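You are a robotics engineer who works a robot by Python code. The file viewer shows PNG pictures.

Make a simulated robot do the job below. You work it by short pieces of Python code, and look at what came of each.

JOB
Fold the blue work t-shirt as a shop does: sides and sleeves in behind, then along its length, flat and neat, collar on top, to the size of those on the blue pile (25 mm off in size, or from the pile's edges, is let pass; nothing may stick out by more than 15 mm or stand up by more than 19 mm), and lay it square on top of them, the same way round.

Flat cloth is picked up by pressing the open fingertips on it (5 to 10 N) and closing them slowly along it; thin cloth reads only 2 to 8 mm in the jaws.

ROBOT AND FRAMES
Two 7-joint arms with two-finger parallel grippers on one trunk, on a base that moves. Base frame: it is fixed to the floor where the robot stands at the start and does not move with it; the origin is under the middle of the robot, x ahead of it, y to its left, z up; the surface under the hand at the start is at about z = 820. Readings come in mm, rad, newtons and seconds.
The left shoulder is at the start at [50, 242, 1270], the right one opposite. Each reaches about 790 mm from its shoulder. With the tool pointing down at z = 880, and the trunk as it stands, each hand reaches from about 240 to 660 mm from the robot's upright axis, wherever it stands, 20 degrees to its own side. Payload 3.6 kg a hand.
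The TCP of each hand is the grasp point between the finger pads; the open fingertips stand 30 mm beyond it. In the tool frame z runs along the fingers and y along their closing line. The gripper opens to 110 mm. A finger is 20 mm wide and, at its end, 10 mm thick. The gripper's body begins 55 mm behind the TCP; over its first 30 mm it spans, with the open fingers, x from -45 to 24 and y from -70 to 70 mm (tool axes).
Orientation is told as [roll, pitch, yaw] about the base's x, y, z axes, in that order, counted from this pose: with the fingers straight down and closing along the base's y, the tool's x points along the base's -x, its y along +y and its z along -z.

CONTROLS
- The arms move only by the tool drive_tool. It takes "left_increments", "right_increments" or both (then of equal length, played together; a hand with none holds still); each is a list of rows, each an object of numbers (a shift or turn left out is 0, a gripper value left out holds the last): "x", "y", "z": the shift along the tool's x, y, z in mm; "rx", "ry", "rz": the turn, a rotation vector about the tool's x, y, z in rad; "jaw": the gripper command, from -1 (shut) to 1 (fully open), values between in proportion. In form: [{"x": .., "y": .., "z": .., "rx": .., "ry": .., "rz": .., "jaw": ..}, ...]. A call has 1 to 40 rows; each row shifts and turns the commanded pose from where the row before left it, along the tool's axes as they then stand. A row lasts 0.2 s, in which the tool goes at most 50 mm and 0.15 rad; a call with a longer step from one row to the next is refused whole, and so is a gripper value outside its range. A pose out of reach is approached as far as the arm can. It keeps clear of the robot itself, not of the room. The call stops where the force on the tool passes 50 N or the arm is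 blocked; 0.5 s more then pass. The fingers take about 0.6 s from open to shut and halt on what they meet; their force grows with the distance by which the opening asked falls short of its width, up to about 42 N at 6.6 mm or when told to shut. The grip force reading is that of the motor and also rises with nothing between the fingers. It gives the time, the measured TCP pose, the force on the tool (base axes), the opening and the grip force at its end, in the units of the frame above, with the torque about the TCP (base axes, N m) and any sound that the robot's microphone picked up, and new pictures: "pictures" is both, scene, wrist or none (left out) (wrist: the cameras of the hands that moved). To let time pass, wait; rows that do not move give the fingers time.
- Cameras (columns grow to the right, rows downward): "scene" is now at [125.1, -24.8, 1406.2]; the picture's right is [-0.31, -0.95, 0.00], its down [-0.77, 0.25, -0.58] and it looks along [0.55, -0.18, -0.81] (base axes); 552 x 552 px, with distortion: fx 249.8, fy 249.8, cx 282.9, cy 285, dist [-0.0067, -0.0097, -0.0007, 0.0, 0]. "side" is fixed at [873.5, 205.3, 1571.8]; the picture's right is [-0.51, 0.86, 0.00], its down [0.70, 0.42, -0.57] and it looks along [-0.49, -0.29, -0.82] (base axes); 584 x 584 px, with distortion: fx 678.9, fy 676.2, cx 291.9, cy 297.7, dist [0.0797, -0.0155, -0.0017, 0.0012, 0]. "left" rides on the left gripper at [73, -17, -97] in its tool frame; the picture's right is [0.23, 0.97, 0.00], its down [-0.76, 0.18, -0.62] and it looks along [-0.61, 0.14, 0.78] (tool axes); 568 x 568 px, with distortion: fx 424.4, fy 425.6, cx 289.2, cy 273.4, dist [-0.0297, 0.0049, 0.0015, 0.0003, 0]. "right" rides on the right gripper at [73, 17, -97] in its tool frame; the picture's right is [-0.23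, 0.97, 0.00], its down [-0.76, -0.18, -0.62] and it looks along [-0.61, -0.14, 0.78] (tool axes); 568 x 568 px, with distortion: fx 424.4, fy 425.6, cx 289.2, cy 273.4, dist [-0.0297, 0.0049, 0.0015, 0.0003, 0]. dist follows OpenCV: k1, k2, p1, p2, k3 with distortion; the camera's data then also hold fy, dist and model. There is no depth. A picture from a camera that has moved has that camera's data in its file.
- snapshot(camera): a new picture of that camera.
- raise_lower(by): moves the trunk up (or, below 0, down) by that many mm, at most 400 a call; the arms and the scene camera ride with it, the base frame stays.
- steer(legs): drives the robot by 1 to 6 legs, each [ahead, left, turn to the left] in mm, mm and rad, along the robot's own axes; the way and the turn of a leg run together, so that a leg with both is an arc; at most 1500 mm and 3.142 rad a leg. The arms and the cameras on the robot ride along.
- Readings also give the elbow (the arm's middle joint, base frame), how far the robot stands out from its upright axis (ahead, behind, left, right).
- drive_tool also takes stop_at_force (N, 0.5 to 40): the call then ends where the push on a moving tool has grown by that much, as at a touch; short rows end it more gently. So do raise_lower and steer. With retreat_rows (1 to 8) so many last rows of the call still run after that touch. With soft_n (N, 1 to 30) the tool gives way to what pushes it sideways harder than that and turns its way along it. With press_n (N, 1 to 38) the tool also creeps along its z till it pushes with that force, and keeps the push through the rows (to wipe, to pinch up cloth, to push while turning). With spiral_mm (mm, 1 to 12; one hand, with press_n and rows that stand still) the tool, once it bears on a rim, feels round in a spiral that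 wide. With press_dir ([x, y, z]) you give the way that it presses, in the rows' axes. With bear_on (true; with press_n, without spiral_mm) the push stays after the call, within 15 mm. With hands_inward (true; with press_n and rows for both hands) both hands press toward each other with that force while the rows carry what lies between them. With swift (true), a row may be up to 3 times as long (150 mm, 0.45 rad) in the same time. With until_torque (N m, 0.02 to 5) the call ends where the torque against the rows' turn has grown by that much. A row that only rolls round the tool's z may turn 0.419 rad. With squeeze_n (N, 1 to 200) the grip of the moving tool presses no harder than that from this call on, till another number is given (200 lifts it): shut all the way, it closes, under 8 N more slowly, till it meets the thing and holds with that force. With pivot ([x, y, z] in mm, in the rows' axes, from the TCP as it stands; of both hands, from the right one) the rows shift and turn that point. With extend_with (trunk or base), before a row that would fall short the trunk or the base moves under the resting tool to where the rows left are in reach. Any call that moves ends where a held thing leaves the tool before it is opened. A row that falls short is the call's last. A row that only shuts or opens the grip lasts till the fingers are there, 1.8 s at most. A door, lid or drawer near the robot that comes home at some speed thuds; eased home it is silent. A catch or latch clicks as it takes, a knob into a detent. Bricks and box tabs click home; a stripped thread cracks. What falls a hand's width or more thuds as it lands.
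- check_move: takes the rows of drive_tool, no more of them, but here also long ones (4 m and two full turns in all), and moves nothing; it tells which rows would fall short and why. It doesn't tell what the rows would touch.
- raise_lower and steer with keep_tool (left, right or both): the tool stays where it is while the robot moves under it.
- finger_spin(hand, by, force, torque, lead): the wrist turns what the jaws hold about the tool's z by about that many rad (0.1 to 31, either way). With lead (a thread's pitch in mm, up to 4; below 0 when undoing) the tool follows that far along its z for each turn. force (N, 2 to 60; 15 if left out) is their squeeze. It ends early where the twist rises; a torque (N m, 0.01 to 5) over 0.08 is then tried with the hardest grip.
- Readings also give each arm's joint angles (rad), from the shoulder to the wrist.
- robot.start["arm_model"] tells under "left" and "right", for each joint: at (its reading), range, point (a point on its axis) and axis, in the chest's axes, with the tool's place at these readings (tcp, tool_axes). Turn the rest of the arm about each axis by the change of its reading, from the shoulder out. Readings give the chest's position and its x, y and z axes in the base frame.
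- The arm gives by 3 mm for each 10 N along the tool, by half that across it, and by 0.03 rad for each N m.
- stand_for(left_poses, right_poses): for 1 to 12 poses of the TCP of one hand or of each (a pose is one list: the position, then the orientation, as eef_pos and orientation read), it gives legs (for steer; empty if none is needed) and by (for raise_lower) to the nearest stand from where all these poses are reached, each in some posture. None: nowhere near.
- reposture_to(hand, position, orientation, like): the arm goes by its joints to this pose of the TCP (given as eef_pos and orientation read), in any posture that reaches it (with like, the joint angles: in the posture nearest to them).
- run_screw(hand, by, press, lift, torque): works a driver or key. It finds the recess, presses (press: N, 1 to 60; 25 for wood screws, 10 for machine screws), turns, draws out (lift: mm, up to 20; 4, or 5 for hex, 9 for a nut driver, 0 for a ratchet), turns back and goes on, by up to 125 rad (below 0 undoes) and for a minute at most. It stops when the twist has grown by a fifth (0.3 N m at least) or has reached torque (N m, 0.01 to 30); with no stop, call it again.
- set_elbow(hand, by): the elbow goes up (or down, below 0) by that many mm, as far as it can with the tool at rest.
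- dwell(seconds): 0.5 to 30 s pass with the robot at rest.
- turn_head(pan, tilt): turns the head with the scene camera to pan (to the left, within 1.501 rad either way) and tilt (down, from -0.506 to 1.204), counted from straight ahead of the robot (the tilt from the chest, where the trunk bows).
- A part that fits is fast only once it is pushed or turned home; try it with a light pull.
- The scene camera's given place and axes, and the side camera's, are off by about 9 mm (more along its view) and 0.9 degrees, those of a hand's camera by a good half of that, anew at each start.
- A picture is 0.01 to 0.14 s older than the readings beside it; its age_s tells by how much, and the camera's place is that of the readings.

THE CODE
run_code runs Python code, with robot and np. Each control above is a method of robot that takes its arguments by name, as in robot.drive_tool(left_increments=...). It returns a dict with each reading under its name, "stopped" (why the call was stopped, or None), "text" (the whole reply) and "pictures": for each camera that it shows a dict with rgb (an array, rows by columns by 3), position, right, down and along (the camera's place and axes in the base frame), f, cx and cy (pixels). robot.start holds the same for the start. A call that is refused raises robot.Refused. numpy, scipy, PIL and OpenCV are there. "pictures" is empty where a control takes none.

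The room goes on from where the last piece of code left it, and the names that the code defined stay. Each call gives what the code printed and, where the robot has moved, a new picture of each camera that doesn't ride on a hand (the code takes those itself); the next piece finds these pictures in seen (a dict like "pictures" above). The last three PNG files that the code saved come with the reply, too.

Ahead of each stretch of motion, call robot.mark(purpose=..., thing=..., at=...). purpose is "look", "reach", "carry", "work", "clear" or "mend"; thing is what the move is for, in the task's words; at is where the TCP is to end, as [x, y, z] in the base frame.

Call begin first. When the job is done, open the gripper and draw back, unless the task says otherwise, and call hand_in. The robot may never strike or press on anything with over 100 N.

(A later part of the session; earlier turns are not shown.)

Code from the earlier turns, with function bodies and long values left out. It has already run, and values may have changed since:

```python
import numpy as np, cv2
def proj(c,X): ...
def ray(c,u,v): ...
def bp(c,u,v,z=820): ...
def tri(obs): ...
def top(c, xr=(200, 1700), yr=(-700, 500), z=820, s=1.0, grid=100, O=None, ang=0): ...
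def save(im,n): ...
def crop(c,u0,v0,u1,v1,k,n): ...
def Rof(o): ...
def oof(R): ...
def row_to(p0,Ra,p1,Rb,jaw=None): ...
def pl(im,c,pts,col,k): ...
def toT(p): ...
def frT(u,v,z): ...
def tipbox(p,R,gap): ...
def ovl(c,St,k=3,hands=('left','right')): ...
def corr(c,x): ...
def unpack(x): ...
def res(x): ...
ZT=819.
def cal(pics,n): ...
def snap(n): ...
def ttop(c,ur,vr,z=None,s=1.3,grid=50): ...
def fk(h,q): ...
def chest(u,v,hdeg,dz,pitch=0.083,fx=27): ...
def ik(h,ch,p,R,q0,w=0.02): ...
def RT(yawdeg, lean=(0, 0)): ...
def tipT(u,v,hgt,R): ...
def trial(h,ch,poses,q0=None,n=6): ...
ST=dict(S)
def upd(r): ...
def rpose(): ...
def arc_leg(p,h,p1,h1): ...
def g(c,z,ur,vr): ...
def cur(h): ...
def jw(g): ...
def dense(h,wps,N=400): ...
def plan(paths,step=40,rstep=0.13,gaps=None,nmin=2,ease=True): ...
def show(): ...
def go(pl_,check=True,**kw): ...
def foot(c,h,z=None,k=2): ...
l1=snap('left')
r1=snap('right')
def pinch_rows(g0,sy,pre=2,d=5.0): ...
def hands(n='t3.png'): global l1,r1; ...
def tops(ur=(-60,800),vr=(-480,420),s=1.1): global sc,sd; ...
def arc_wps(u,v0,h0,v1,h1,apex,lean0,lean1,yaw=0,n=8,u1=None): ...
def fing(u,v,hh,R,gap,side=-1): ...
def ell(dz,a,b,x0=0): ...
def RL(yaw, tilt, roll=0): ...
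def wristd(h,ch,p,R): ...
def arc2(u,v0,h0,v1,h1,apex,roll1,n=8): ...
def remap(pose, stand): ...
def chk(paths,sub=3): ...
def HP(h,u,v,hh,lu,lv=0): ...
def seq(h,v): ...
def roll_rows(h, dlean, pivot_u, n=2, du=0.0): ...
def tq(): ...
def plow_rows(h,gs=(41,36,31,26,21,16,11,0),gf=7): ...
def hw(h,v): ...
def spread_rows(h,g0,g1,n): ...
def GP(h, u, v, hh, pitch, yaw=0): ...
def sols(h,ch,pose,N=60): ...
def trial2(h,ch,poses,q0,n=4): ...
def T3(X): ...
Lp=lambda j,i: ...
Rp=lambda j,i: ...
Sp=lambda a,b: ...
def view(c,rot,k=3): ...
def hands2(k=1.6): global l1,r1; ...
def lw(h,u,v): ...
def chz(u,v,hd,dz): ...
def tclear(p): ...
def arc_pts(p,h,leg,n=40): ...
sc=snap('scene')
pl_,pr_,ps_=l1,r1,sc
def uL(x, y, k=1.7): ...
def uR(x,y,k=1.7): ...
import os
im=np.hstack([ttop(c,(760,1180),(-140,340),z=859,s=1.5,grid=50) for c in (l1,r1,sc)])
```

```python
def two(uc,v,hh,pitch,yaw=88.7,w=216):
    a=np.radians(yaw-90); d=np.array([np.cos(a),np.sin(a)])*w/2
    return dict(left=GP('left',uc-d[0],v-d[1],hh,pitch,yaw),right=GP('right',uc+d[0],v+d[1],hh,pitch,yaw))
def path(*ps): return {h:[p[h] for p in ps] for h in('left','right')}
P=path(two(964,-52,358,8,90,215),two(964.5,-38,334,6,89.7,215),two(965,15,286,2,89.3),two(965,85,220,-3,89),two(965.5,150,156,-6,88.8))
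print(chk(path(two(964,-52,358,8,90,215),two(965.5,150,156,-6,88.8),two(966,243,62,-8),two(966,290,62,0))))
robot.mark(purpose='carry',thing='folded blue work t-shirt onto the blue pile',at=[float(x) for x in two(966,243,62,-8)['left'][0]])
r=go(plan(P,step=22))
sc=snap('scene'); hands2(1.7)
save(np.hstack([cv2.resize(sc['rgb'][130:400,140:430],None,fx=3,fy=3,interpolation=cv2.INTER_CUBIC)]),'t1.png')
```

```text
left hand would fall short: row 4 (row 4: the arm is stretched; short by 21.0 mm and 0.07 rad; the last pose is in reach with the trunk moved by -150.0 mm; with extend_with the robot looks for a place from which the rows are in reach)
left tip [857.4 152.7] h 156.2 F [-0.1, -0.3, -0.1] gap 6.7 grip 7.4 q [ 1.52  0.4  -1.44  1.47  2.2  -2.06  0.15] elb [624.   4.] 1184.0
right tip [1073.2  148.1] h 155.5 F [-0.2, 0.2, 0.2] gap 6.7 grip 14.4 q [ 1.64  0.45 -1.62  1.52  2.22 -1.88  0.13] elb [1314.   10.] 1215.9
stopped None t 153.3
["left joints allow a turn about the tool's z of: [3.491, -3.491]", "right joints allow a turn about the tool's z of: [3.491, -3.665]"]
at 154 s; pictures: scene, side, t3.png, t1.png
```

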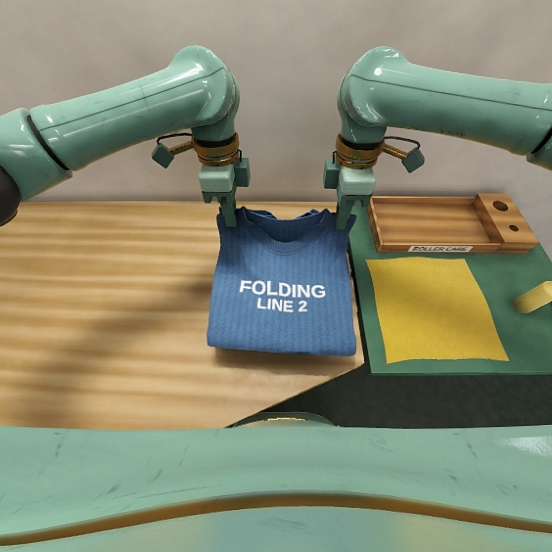

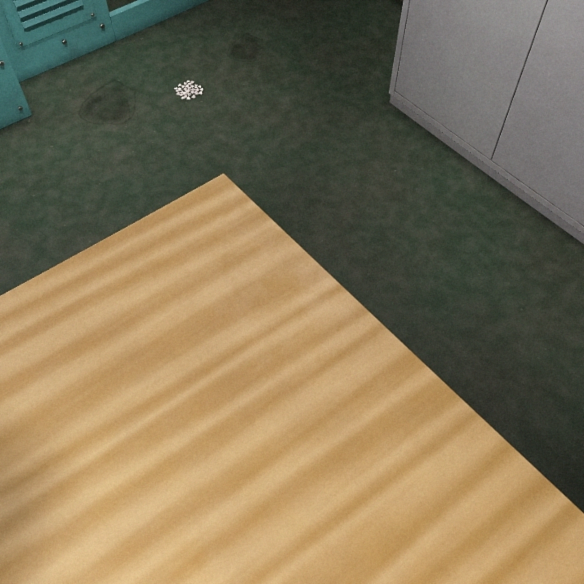

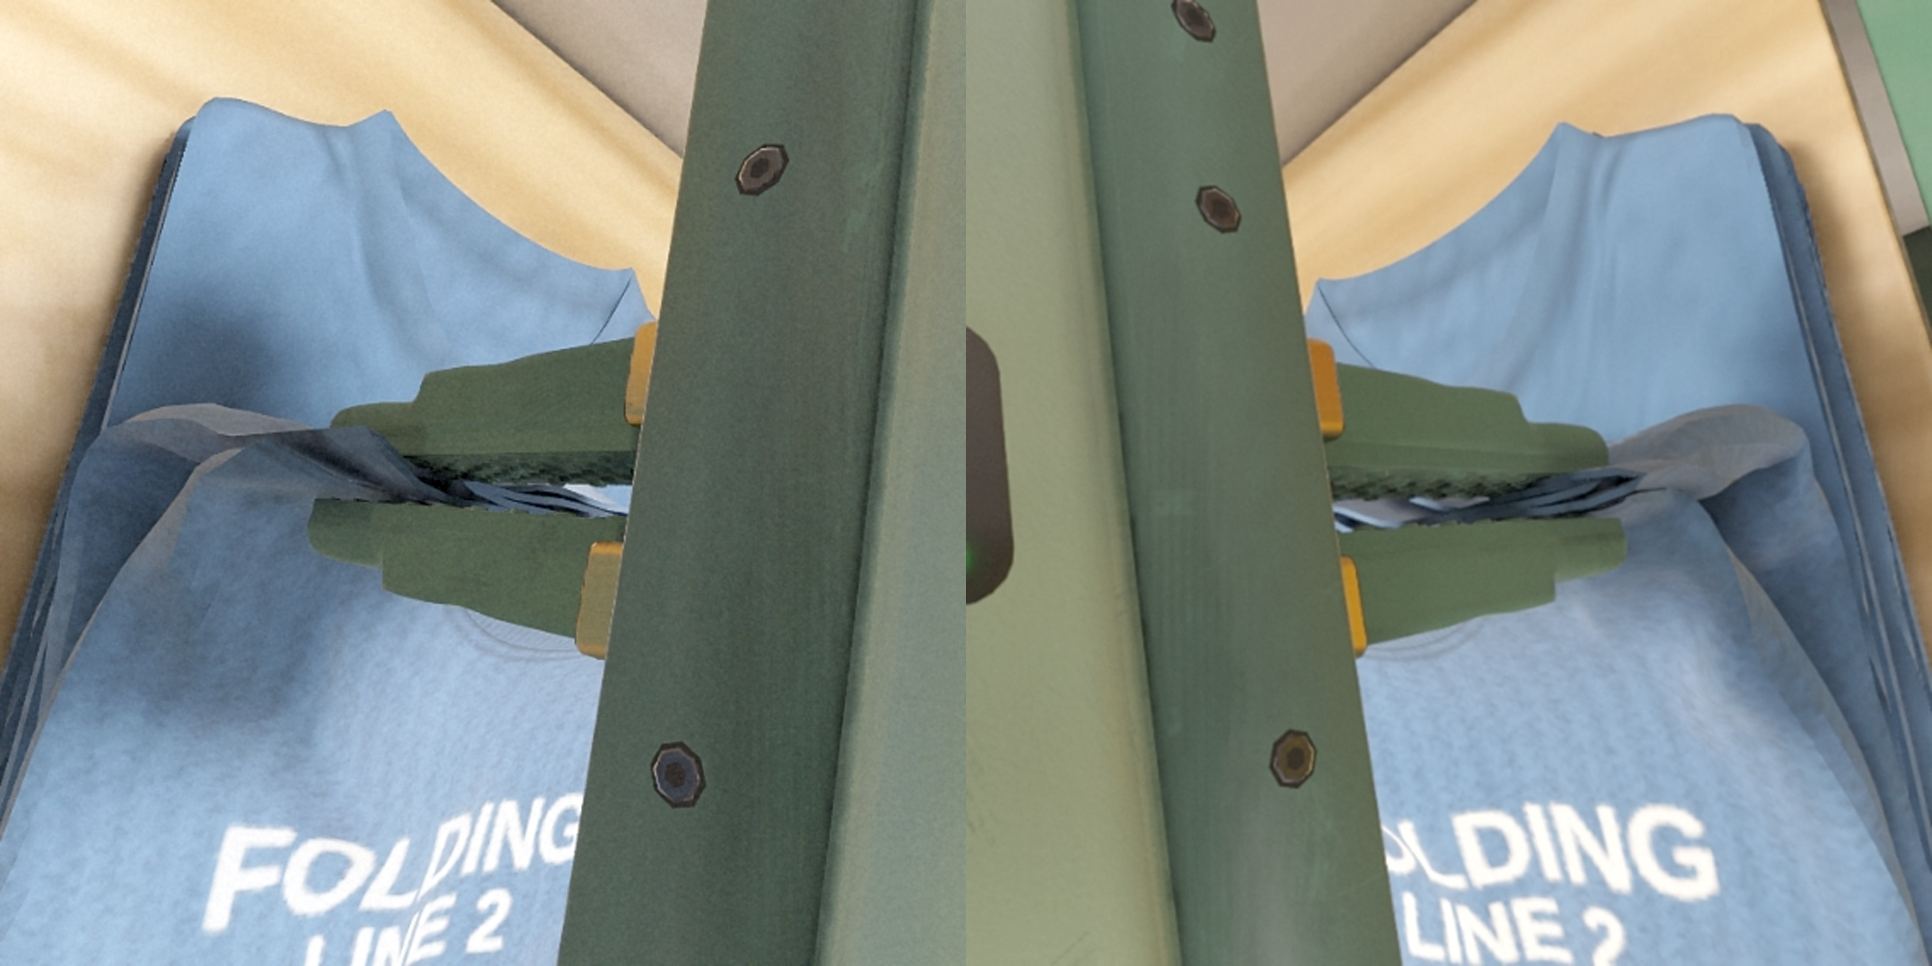

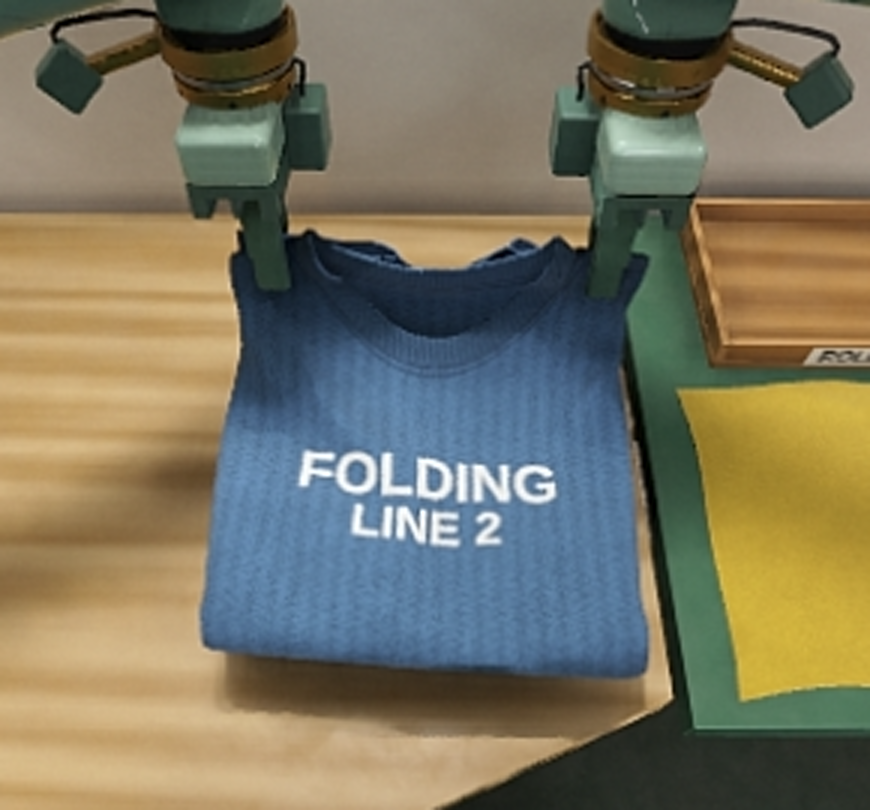

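```python
for hh in (52,58,64):
    print(hh,[T3(bp(sc,140+x/3,130+y/3,ZT+hh))[:2] for x,y in [(201,635),(210,649),(420,663),(635,678),(648,665),(208,560),(640,560)]])
for nm,a,b,a0,b0 in [('collar L',(386,110),(1319,278),(205,124),(1577,218)),('collar R',(632,267),(1562,122),(371,218),(1754,132))]:
    X,e=tri([(l1,*uL(*a)),(r1,*uR(*b)),(pl_,*uL(*a0)),(pr_,*uR(*b0))]); print(nm,T3(X),e)
    X,e=tri([(l1,*uL(*a)),(r1,*uR(*b))]); print(nm,T3(X),e)
X,e=tri([(l1,*uL(212,98)),(pl_,*uL(111,105)),(pr_,*uR(1517,274))]); print('shL',T3(X),e)
X,e=tri([(r1,*uR(1735,116)),(pl_,*uL(431,280)),(pr_,*uR(1847,123))]); print('shR',T3(X),e)
# print letters of the held shirt
for nm,a,b in [('2',(500,945),(1622,950))]:
    pass
ml,mr,ms=l1,r1,sc
print(chk(path(two(966,200,105,-8),two(966,243,62,-8))))
print(chk(path(two(966,200,105,-8),two(966,250,62,-5))))
print(chk(path(two(966,200,105,-8),two(966,250,62,-5),two(966,285,62,8))))
print(chk(path(two(966,200,105,-8),two(966,250,62,-5),two(966,310,62,15))))
```

```text
52 [array([814.2, -63.9]), array([821.5, -73.1]), array([957.8, -81.2]), array([1094.8,  -89.9]), array([1104.2,  -81.6]), array([810.9, -11.2]), array([1108.7,   -9.1])]
58 [array([816.1, -65.7]), array([823.3, -74.8]), array([957.8, -82.8]), array([1093.2,  -91.4]), array([1102.5,  -83.2]), array([812.8, -13.7]), array([1106.9,  -11.6])]
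64 [array([818. , -67.5]), array([825.1, -76.5]), array([957.9, -84.4]), array([1091.5,  -92.9]), array([1100.7,  -84.8]), array([814.7, -16.1]), array([1105.1,  -14.1])]
collar L [895.8 296.9  33.6] [array([ 6.8, -1.9]), array([-0. ,  2.9]), array([-1.1,  3. ]), array([ 2.9, -1.8])]
collar L [898.8 294.9  32.8] [array([1.2, 0.6]), array([ 0.8, -0.5])]
collar R [1044.2  293.1   35.4] [array([ 4.3, -1.3]), array([0.6, 1.5]), array([-1. ,  3.2]), array([3. , 0.1])]
collar R [1046.1  290.8   36.7] [array([1.1, 0.7]), array([ 1.6, -0.8])]
shL [833.5 264.9  43.9] [array([10., -1.]), array([-1.4,  3.9]), array([ 3.6, -0. ])]
shR [1103.8  259.4   42.6] [array([-2.7,  2.6]), array([0.6, 0.7]), array([ 2.7, -1. ])]
every row is in reach
every row is in reach
every row is in reach
every row is in reach
at 154 s; pictures: scene, side
```

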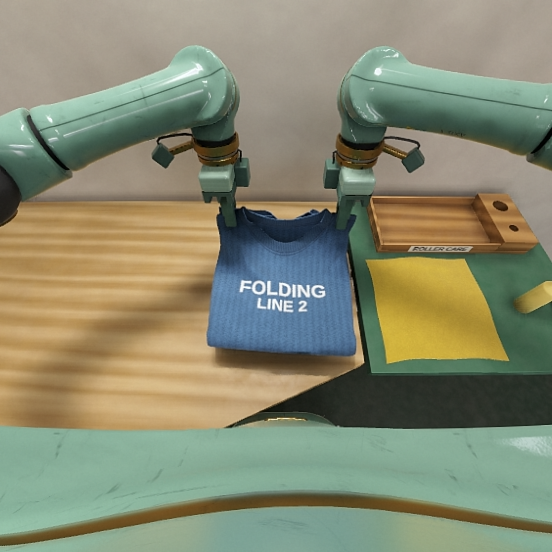

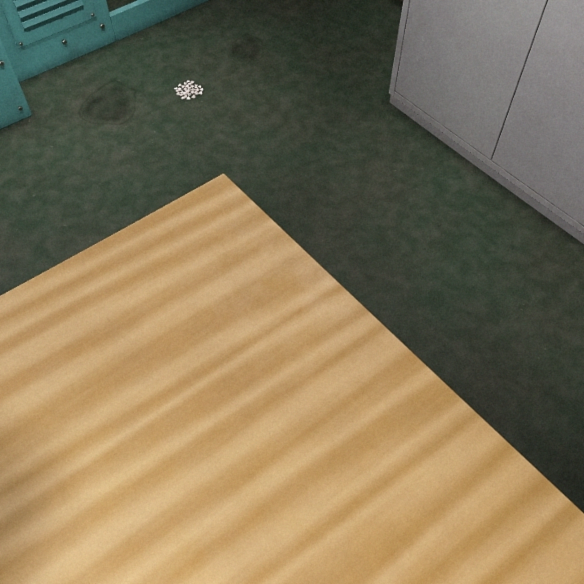

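```python
for pt in (-10,-12,-14,-16):
    print(pt,chk(path(two(967,205,104,-9),two(967.5,238,63,pt)))[:150])
```

```text
-10 every row is in reach
-12 left hand would fall short: row 2 (row 2: the arm is stretched; short by 4.0 mm and 0.0 rad; the last pose is in reach with the trunk moved by -150.0 
-14 left hand would fall short: row 2 (row 2: the arm is stretched; short by 10.0 mm and 0.017 rad; the last pose is in reach with the trunk moved by -150
-16 left hand would fall short: row 2 (row 2: the arm is stretched; short by 16.0 mm and 0.035 rad; the last pose is in reach with the trunk moved by -150
at 154 s; pictures: scene, side
```

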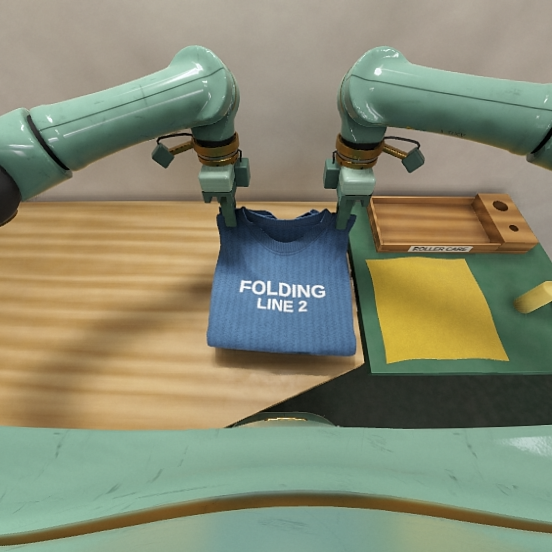

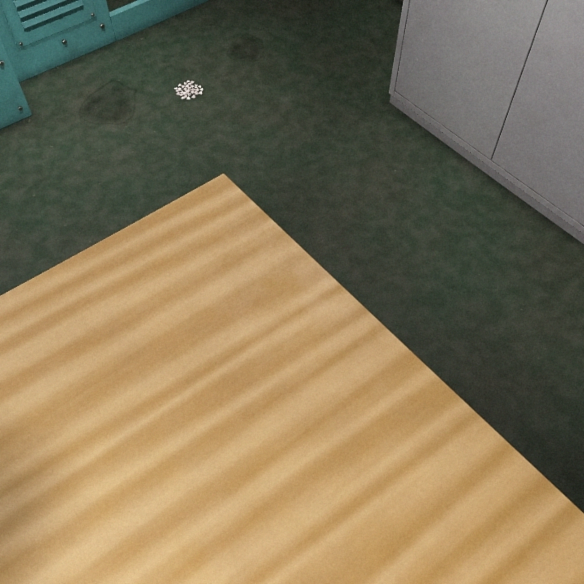

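```python
robot.mark(purpose='carry',thing='folded blue work t-shirt onto the blue pile',at=[float(x) for x in two(967.5,237,66,-9)['left'][0]])
r=go(plan(path(two(967,203,110,-9),two(967.5,237,66,-9)),step=16))
sc=snap('scene'); hands2(1.7)
save(np.hstack([cv2.resize(sc['rgb'][130:400,140:430],None,fx=4,fy=4,interpolation=cv2.INTER_CUBIC)]),'t1.png')
```

```text
left tip [860.  237.5] h 69.4 F [-2.0, -3.5, 7.7] gap 8.2 grip 14.3 q [ 1.4   0.01 -1.35  0.55  1.95 -1.93 -0.46] elb [744.  13.] 1149.9
right tip [1075.4  233. ] h 69.5 F [-0.6, -1.9, 6.8] gap 7.4 grip 16.8 q [ 1.45  0.13 -1.55  0.72  2.11 -1.85 -0.37] elb [1215.   21.] 1160.1
stopped None t 156.1
["left joints allow a turn about the tool's z of: [2.443, -3.491]", "right joints allow a turn about the tool's z of: [3.491, -2.618]"]
at 157 s; pictures: scene, side, t3.png, t1.png
```

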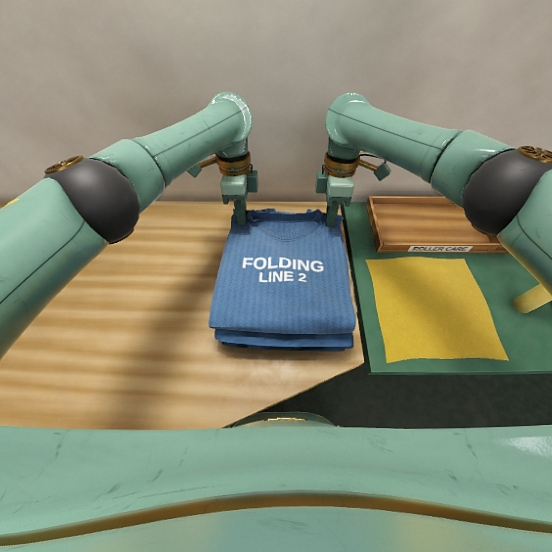

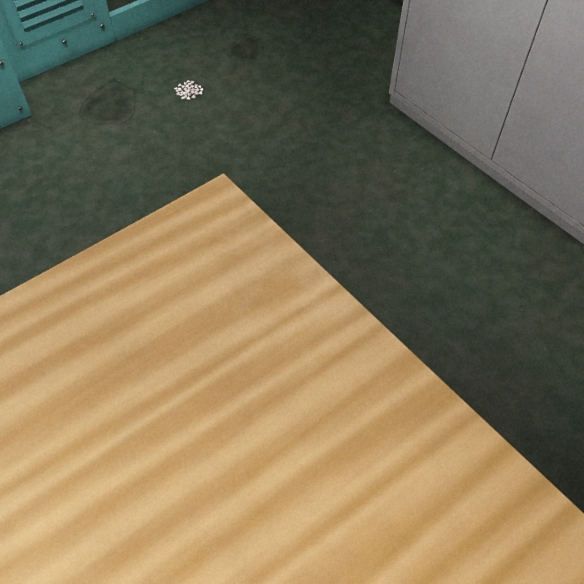

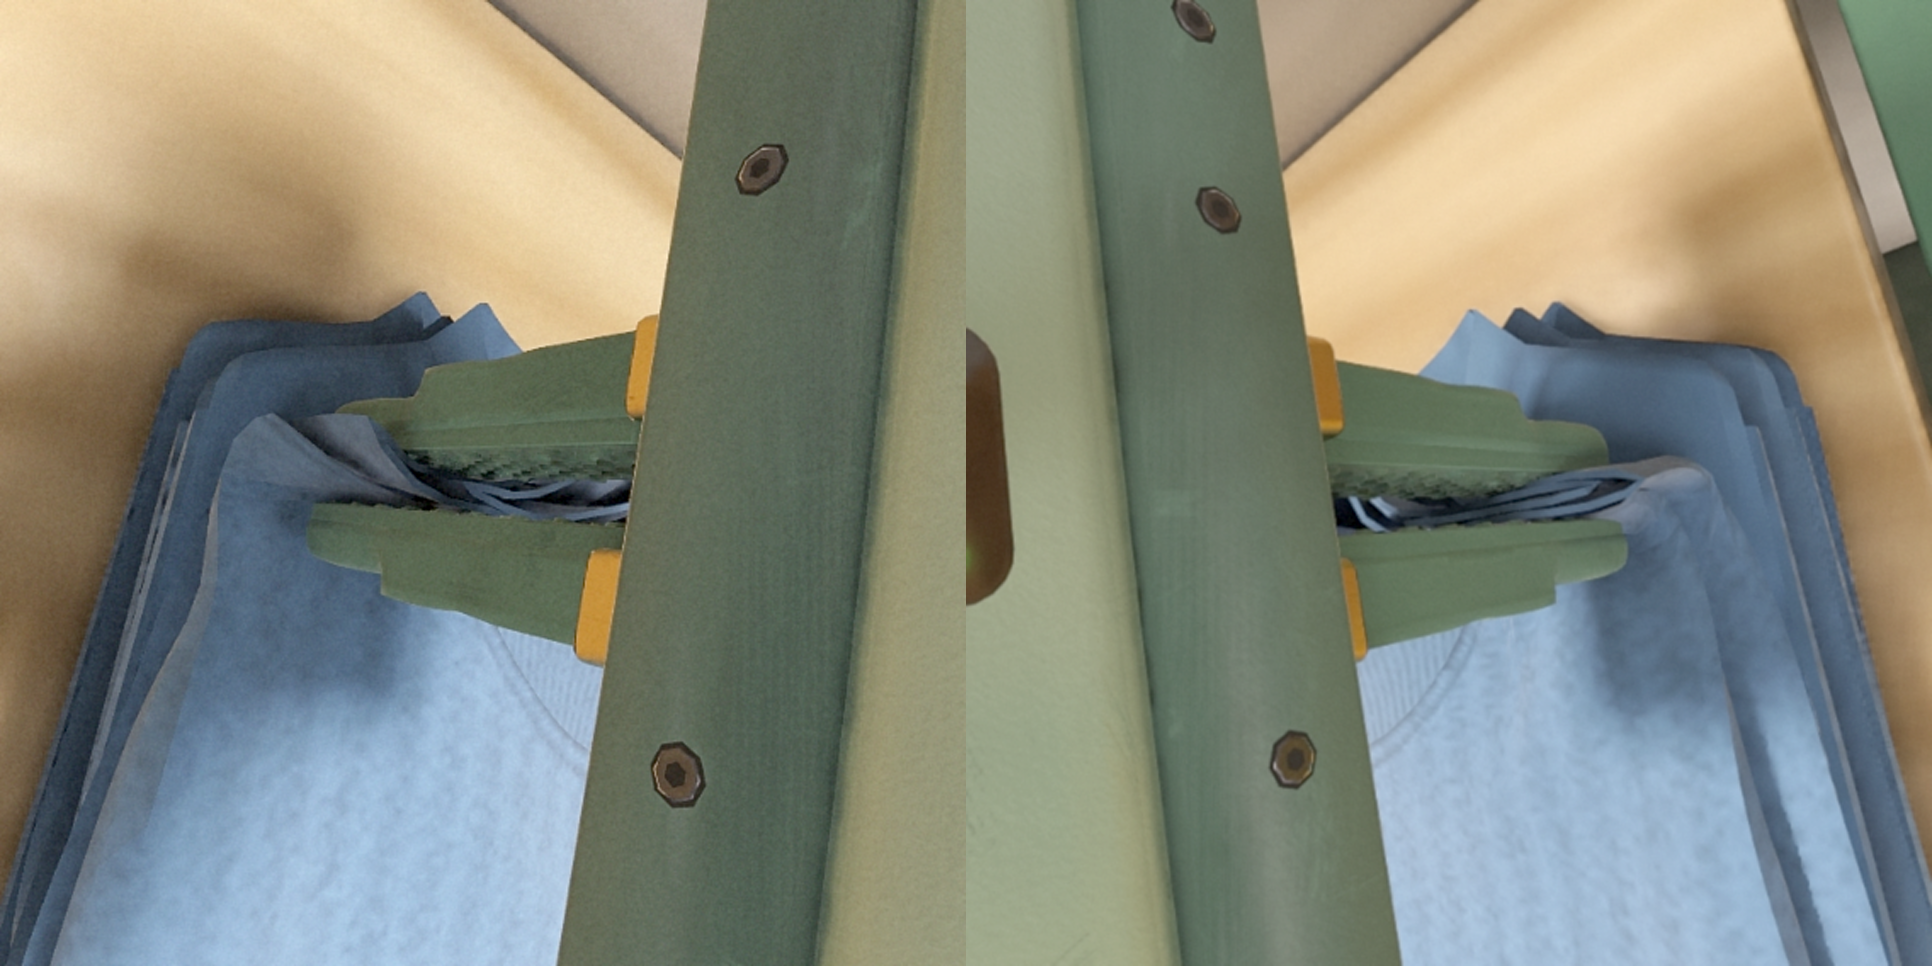

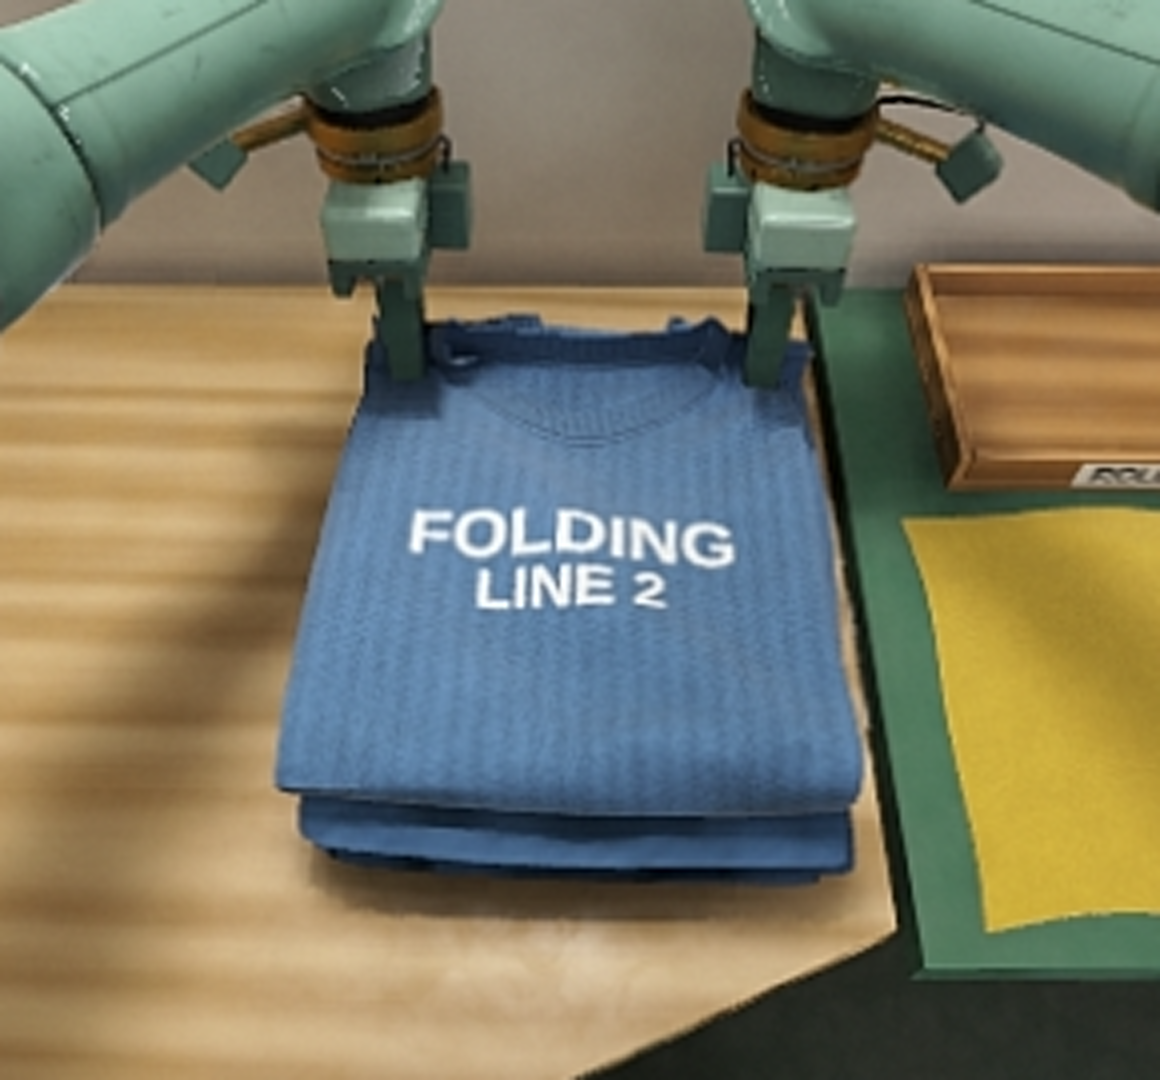

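```python
for hh in (56,62,68):
    print(hh,[T3(bp(sc,140+(x+.5)/4-.5,130+(y+.5)/4-.5,ZT+hh))[:2] for x,y in [(276,775),(285,791),(570,810),(845,808),(862,780)]])
for hh in (38,44):
    print('pile',hh,[T3(bp(sc,140+(x+.5)/4-.5,130+(y+.5)/4-.5,ZT+hh))[:2] for x,y in [(298,815),(310,842),(570,864),(842,871),(854,850)]])
save(ttop(sc,(760,1180),(-140,340),z=ZT+62,s=2,grid=50),'t1.png')
print(ST['left_torque'],ST['right_torque'])
```

```text
56 [array([812.6, -28.5]), array([818.5, -37. ]), array([961.5, -45.8]), array([1098.5,  -43.9]), array([1109. ,  -29.1])]
62 [array([814.5, -30.8]), array([820.3, -39.2]), array([961.6, -47.9]), array([1096.8,  -46. ]), array([1107.1,  -31.4])]
68 [array([816.4, -33.1]), array([822.1, -41.4]), array([961.6, -50. ]), array([1095.1,  -48.1]), array([1105.3,  -33.7])]
pile 38 [array([821.6, -43.3]), array([829.7, -57.5]), array([961.7, -67.8]), array([1097.9,  -70.5]), array([1105.3,  -59.7])]
pile 44 [array([823.3, -45.4]), array([831.3, -59.3]), array([961.7, -69.5]), array([1096.3,  -72.2]), array([1103.6,  -61.6])]
[-0.22, 0.01, -0.01] [-0.21, 0.04, 0.01]
at 157 s; pictures: t1.png
```

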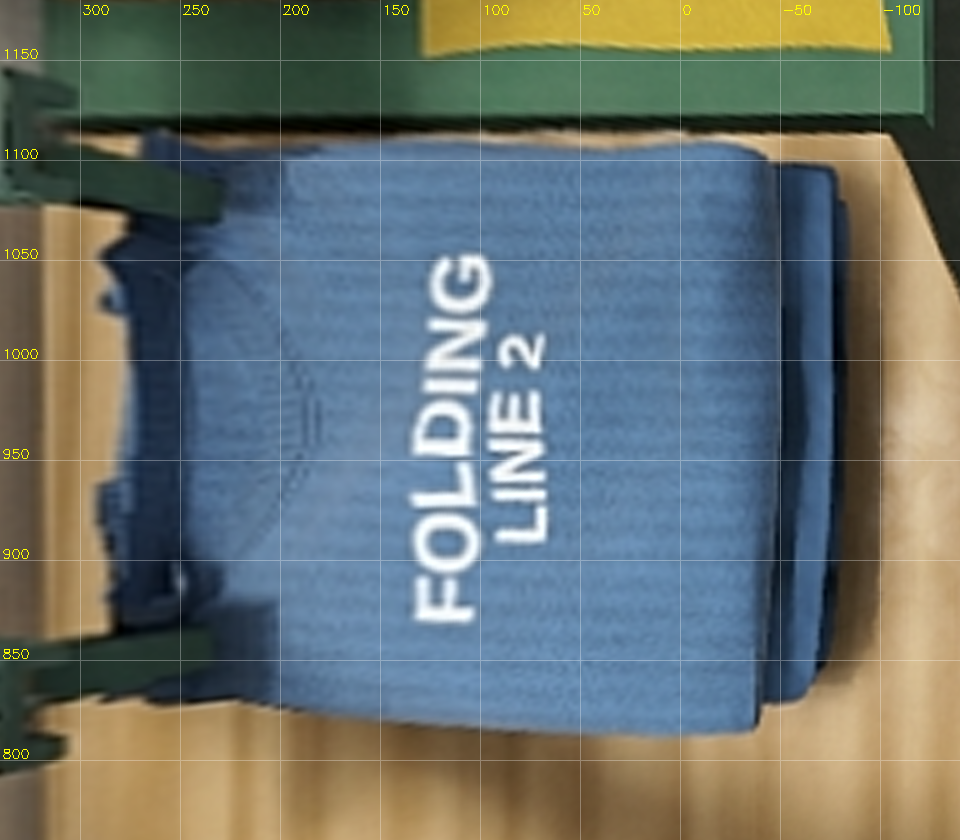

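```python
robot.mark(purpose='mend',thing='folded blue work t-shirt, laid too far toward the wall',at=[float(x) for x in two(967,-44,357,8,89.5)['left'][0]])
P=path(two(967.5,205,108,-8),two(967,150,162,-6,88.8),two(967,85,226,-3,89),two(967,15,294,2,89.2),two(967,-44,357,8,89.5,215))
r=go(plan(P,step=30))
sc=snap('scene'); hands2(1.7)
save(np.hstack([cv2.resize(sc['rgb'][130:400,100:460],None,fx=3,fy=3,interpolation=cv2.INTER_CUBIC)]),'t1.png')
```

```text
left tip [861.1 -42.2] h 352.3 F [-0.1, 0.0, -0.9] gap 6.5 grip 7.2 q [ 2.15  0.57 -1.4   2.29  2.68 -2.02  0.84] elb [575. -46.] 1359.9
right tip [1073.1  -43.5] h 354.2 F [0.3, -0.2, -1.0] gap 6.7 grip 14.2 q [ 2.28  0.62 -1.52  2.31  2.66 -1.89  0.75] elb [1362.  -61.] 1385.0
stopped None t 160.6
["left joints allow a turn about the tool's z of: [4.189, -2.967]", "right joints allow a turn about the tool's z of: [2.793, -4.189]"]
at 161 s; pictures: scene, side, t3.png, t1.png
```

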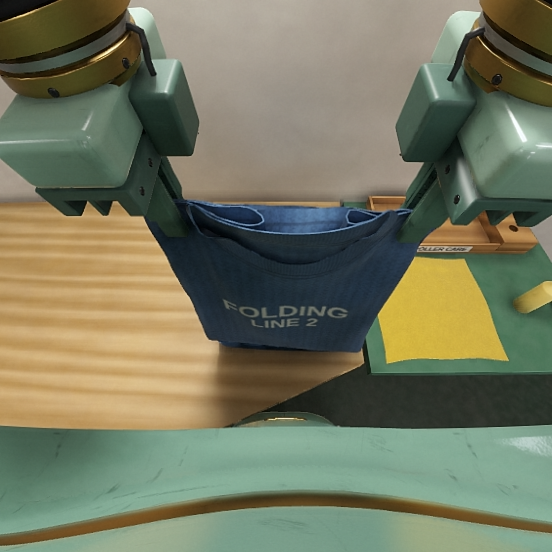

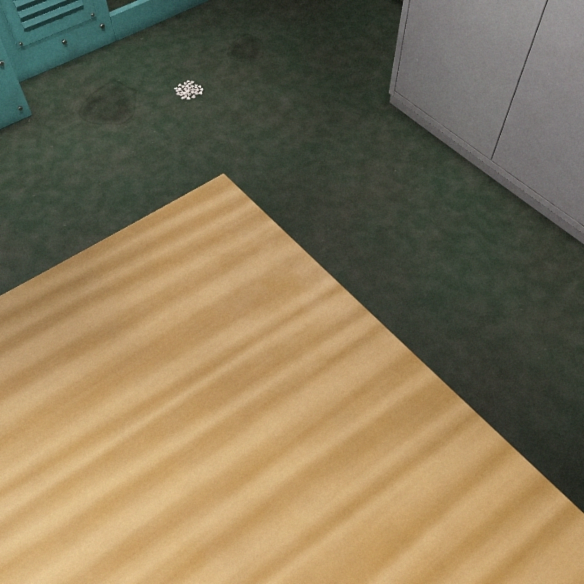

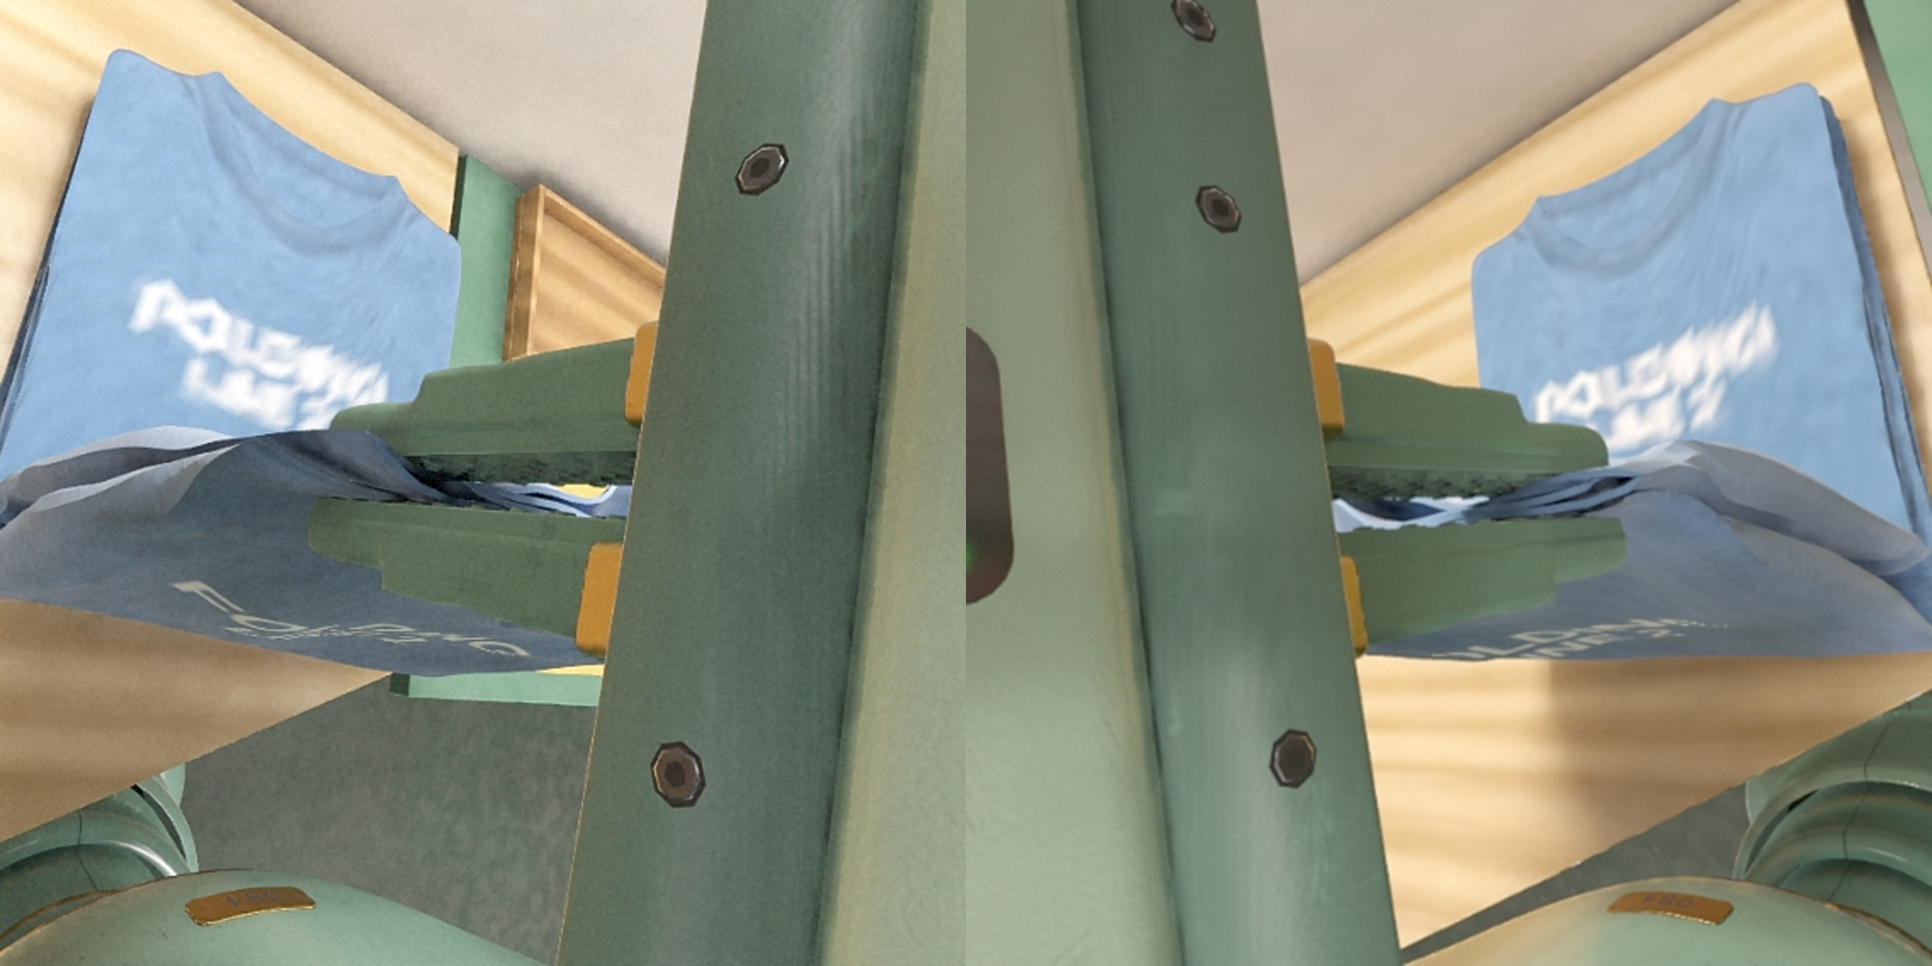

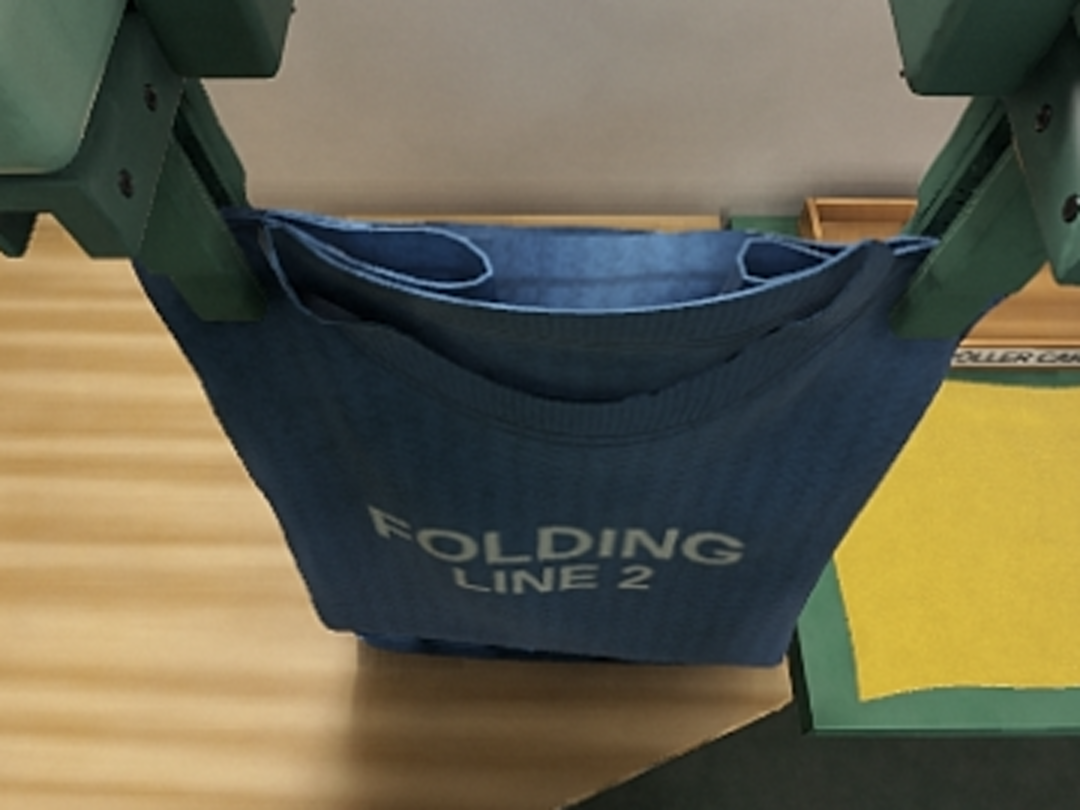

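```python
print([T3(bp(sc,100+(x+.5)/3-.5,130+(y+.5)/3-.5,ZT+62))[:2] for x,y in [(318,612),(330,629),(560,652),(776,665),(790,645)]])
robot.mark(purpose='carry',thing='folded blue work t-shirt onto the blue pile',at=[float(x) for x in two(968.5,215,73,-15)['left'][0]])
P=path(two(967,-30,333,6,89.7,215),two(967,22,286,2,89.5),two(967.5,88,220,-5,89.2),two(968,148,156,-10,89),two(968.5,182,114,-13,88.8))
r=go(plan(P,step=22))
sc=snap('scene'); hands2(1.7)
save(np.hstack([cv2.resize(sc['rgb'][130:400,140:430],None,fx=4,fy=4,interpolation=cv2.INTER_CUBIC)]),'t1.png')
save(ttop(sc,(760,1180),(-140,340),z=ZT+62,s=2,grid=50),'t2.png')
```

```text
[array([811.9, -50.9]), array([821.5, -62.2]), array([969.8, -76. ]), array([1106. ,  -83.5]), array([1116.7,  -70.6])]
left tip [860.4 184.7] h 114.6 F [-0.3, -0.7, -0.1] gap 6.5 grip 7.1 q [ 1.44  0.24 -1.41  1.06  2.2  -2.12 -0.06] elb [674.  12.] 1162.0
right tip [1076.7  178.9] h 113.7 F [-0.3, 0.4, 0.3] gap 6.7 grip 14.4 q [ 1.55  0.32 -1.62  1.16  2.29 -1.93 -0.08] elb [1274.   19.] 1187.9
stopped None t 165.5
["left joints allow a turn about the tool's z of: [3.316, -3.491]", "right joints allow a turn about the tool's z of: [3.491, -3.316]"]
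at 166 s; pictures: scene, side, t3.png, t1.png, t2.png
```

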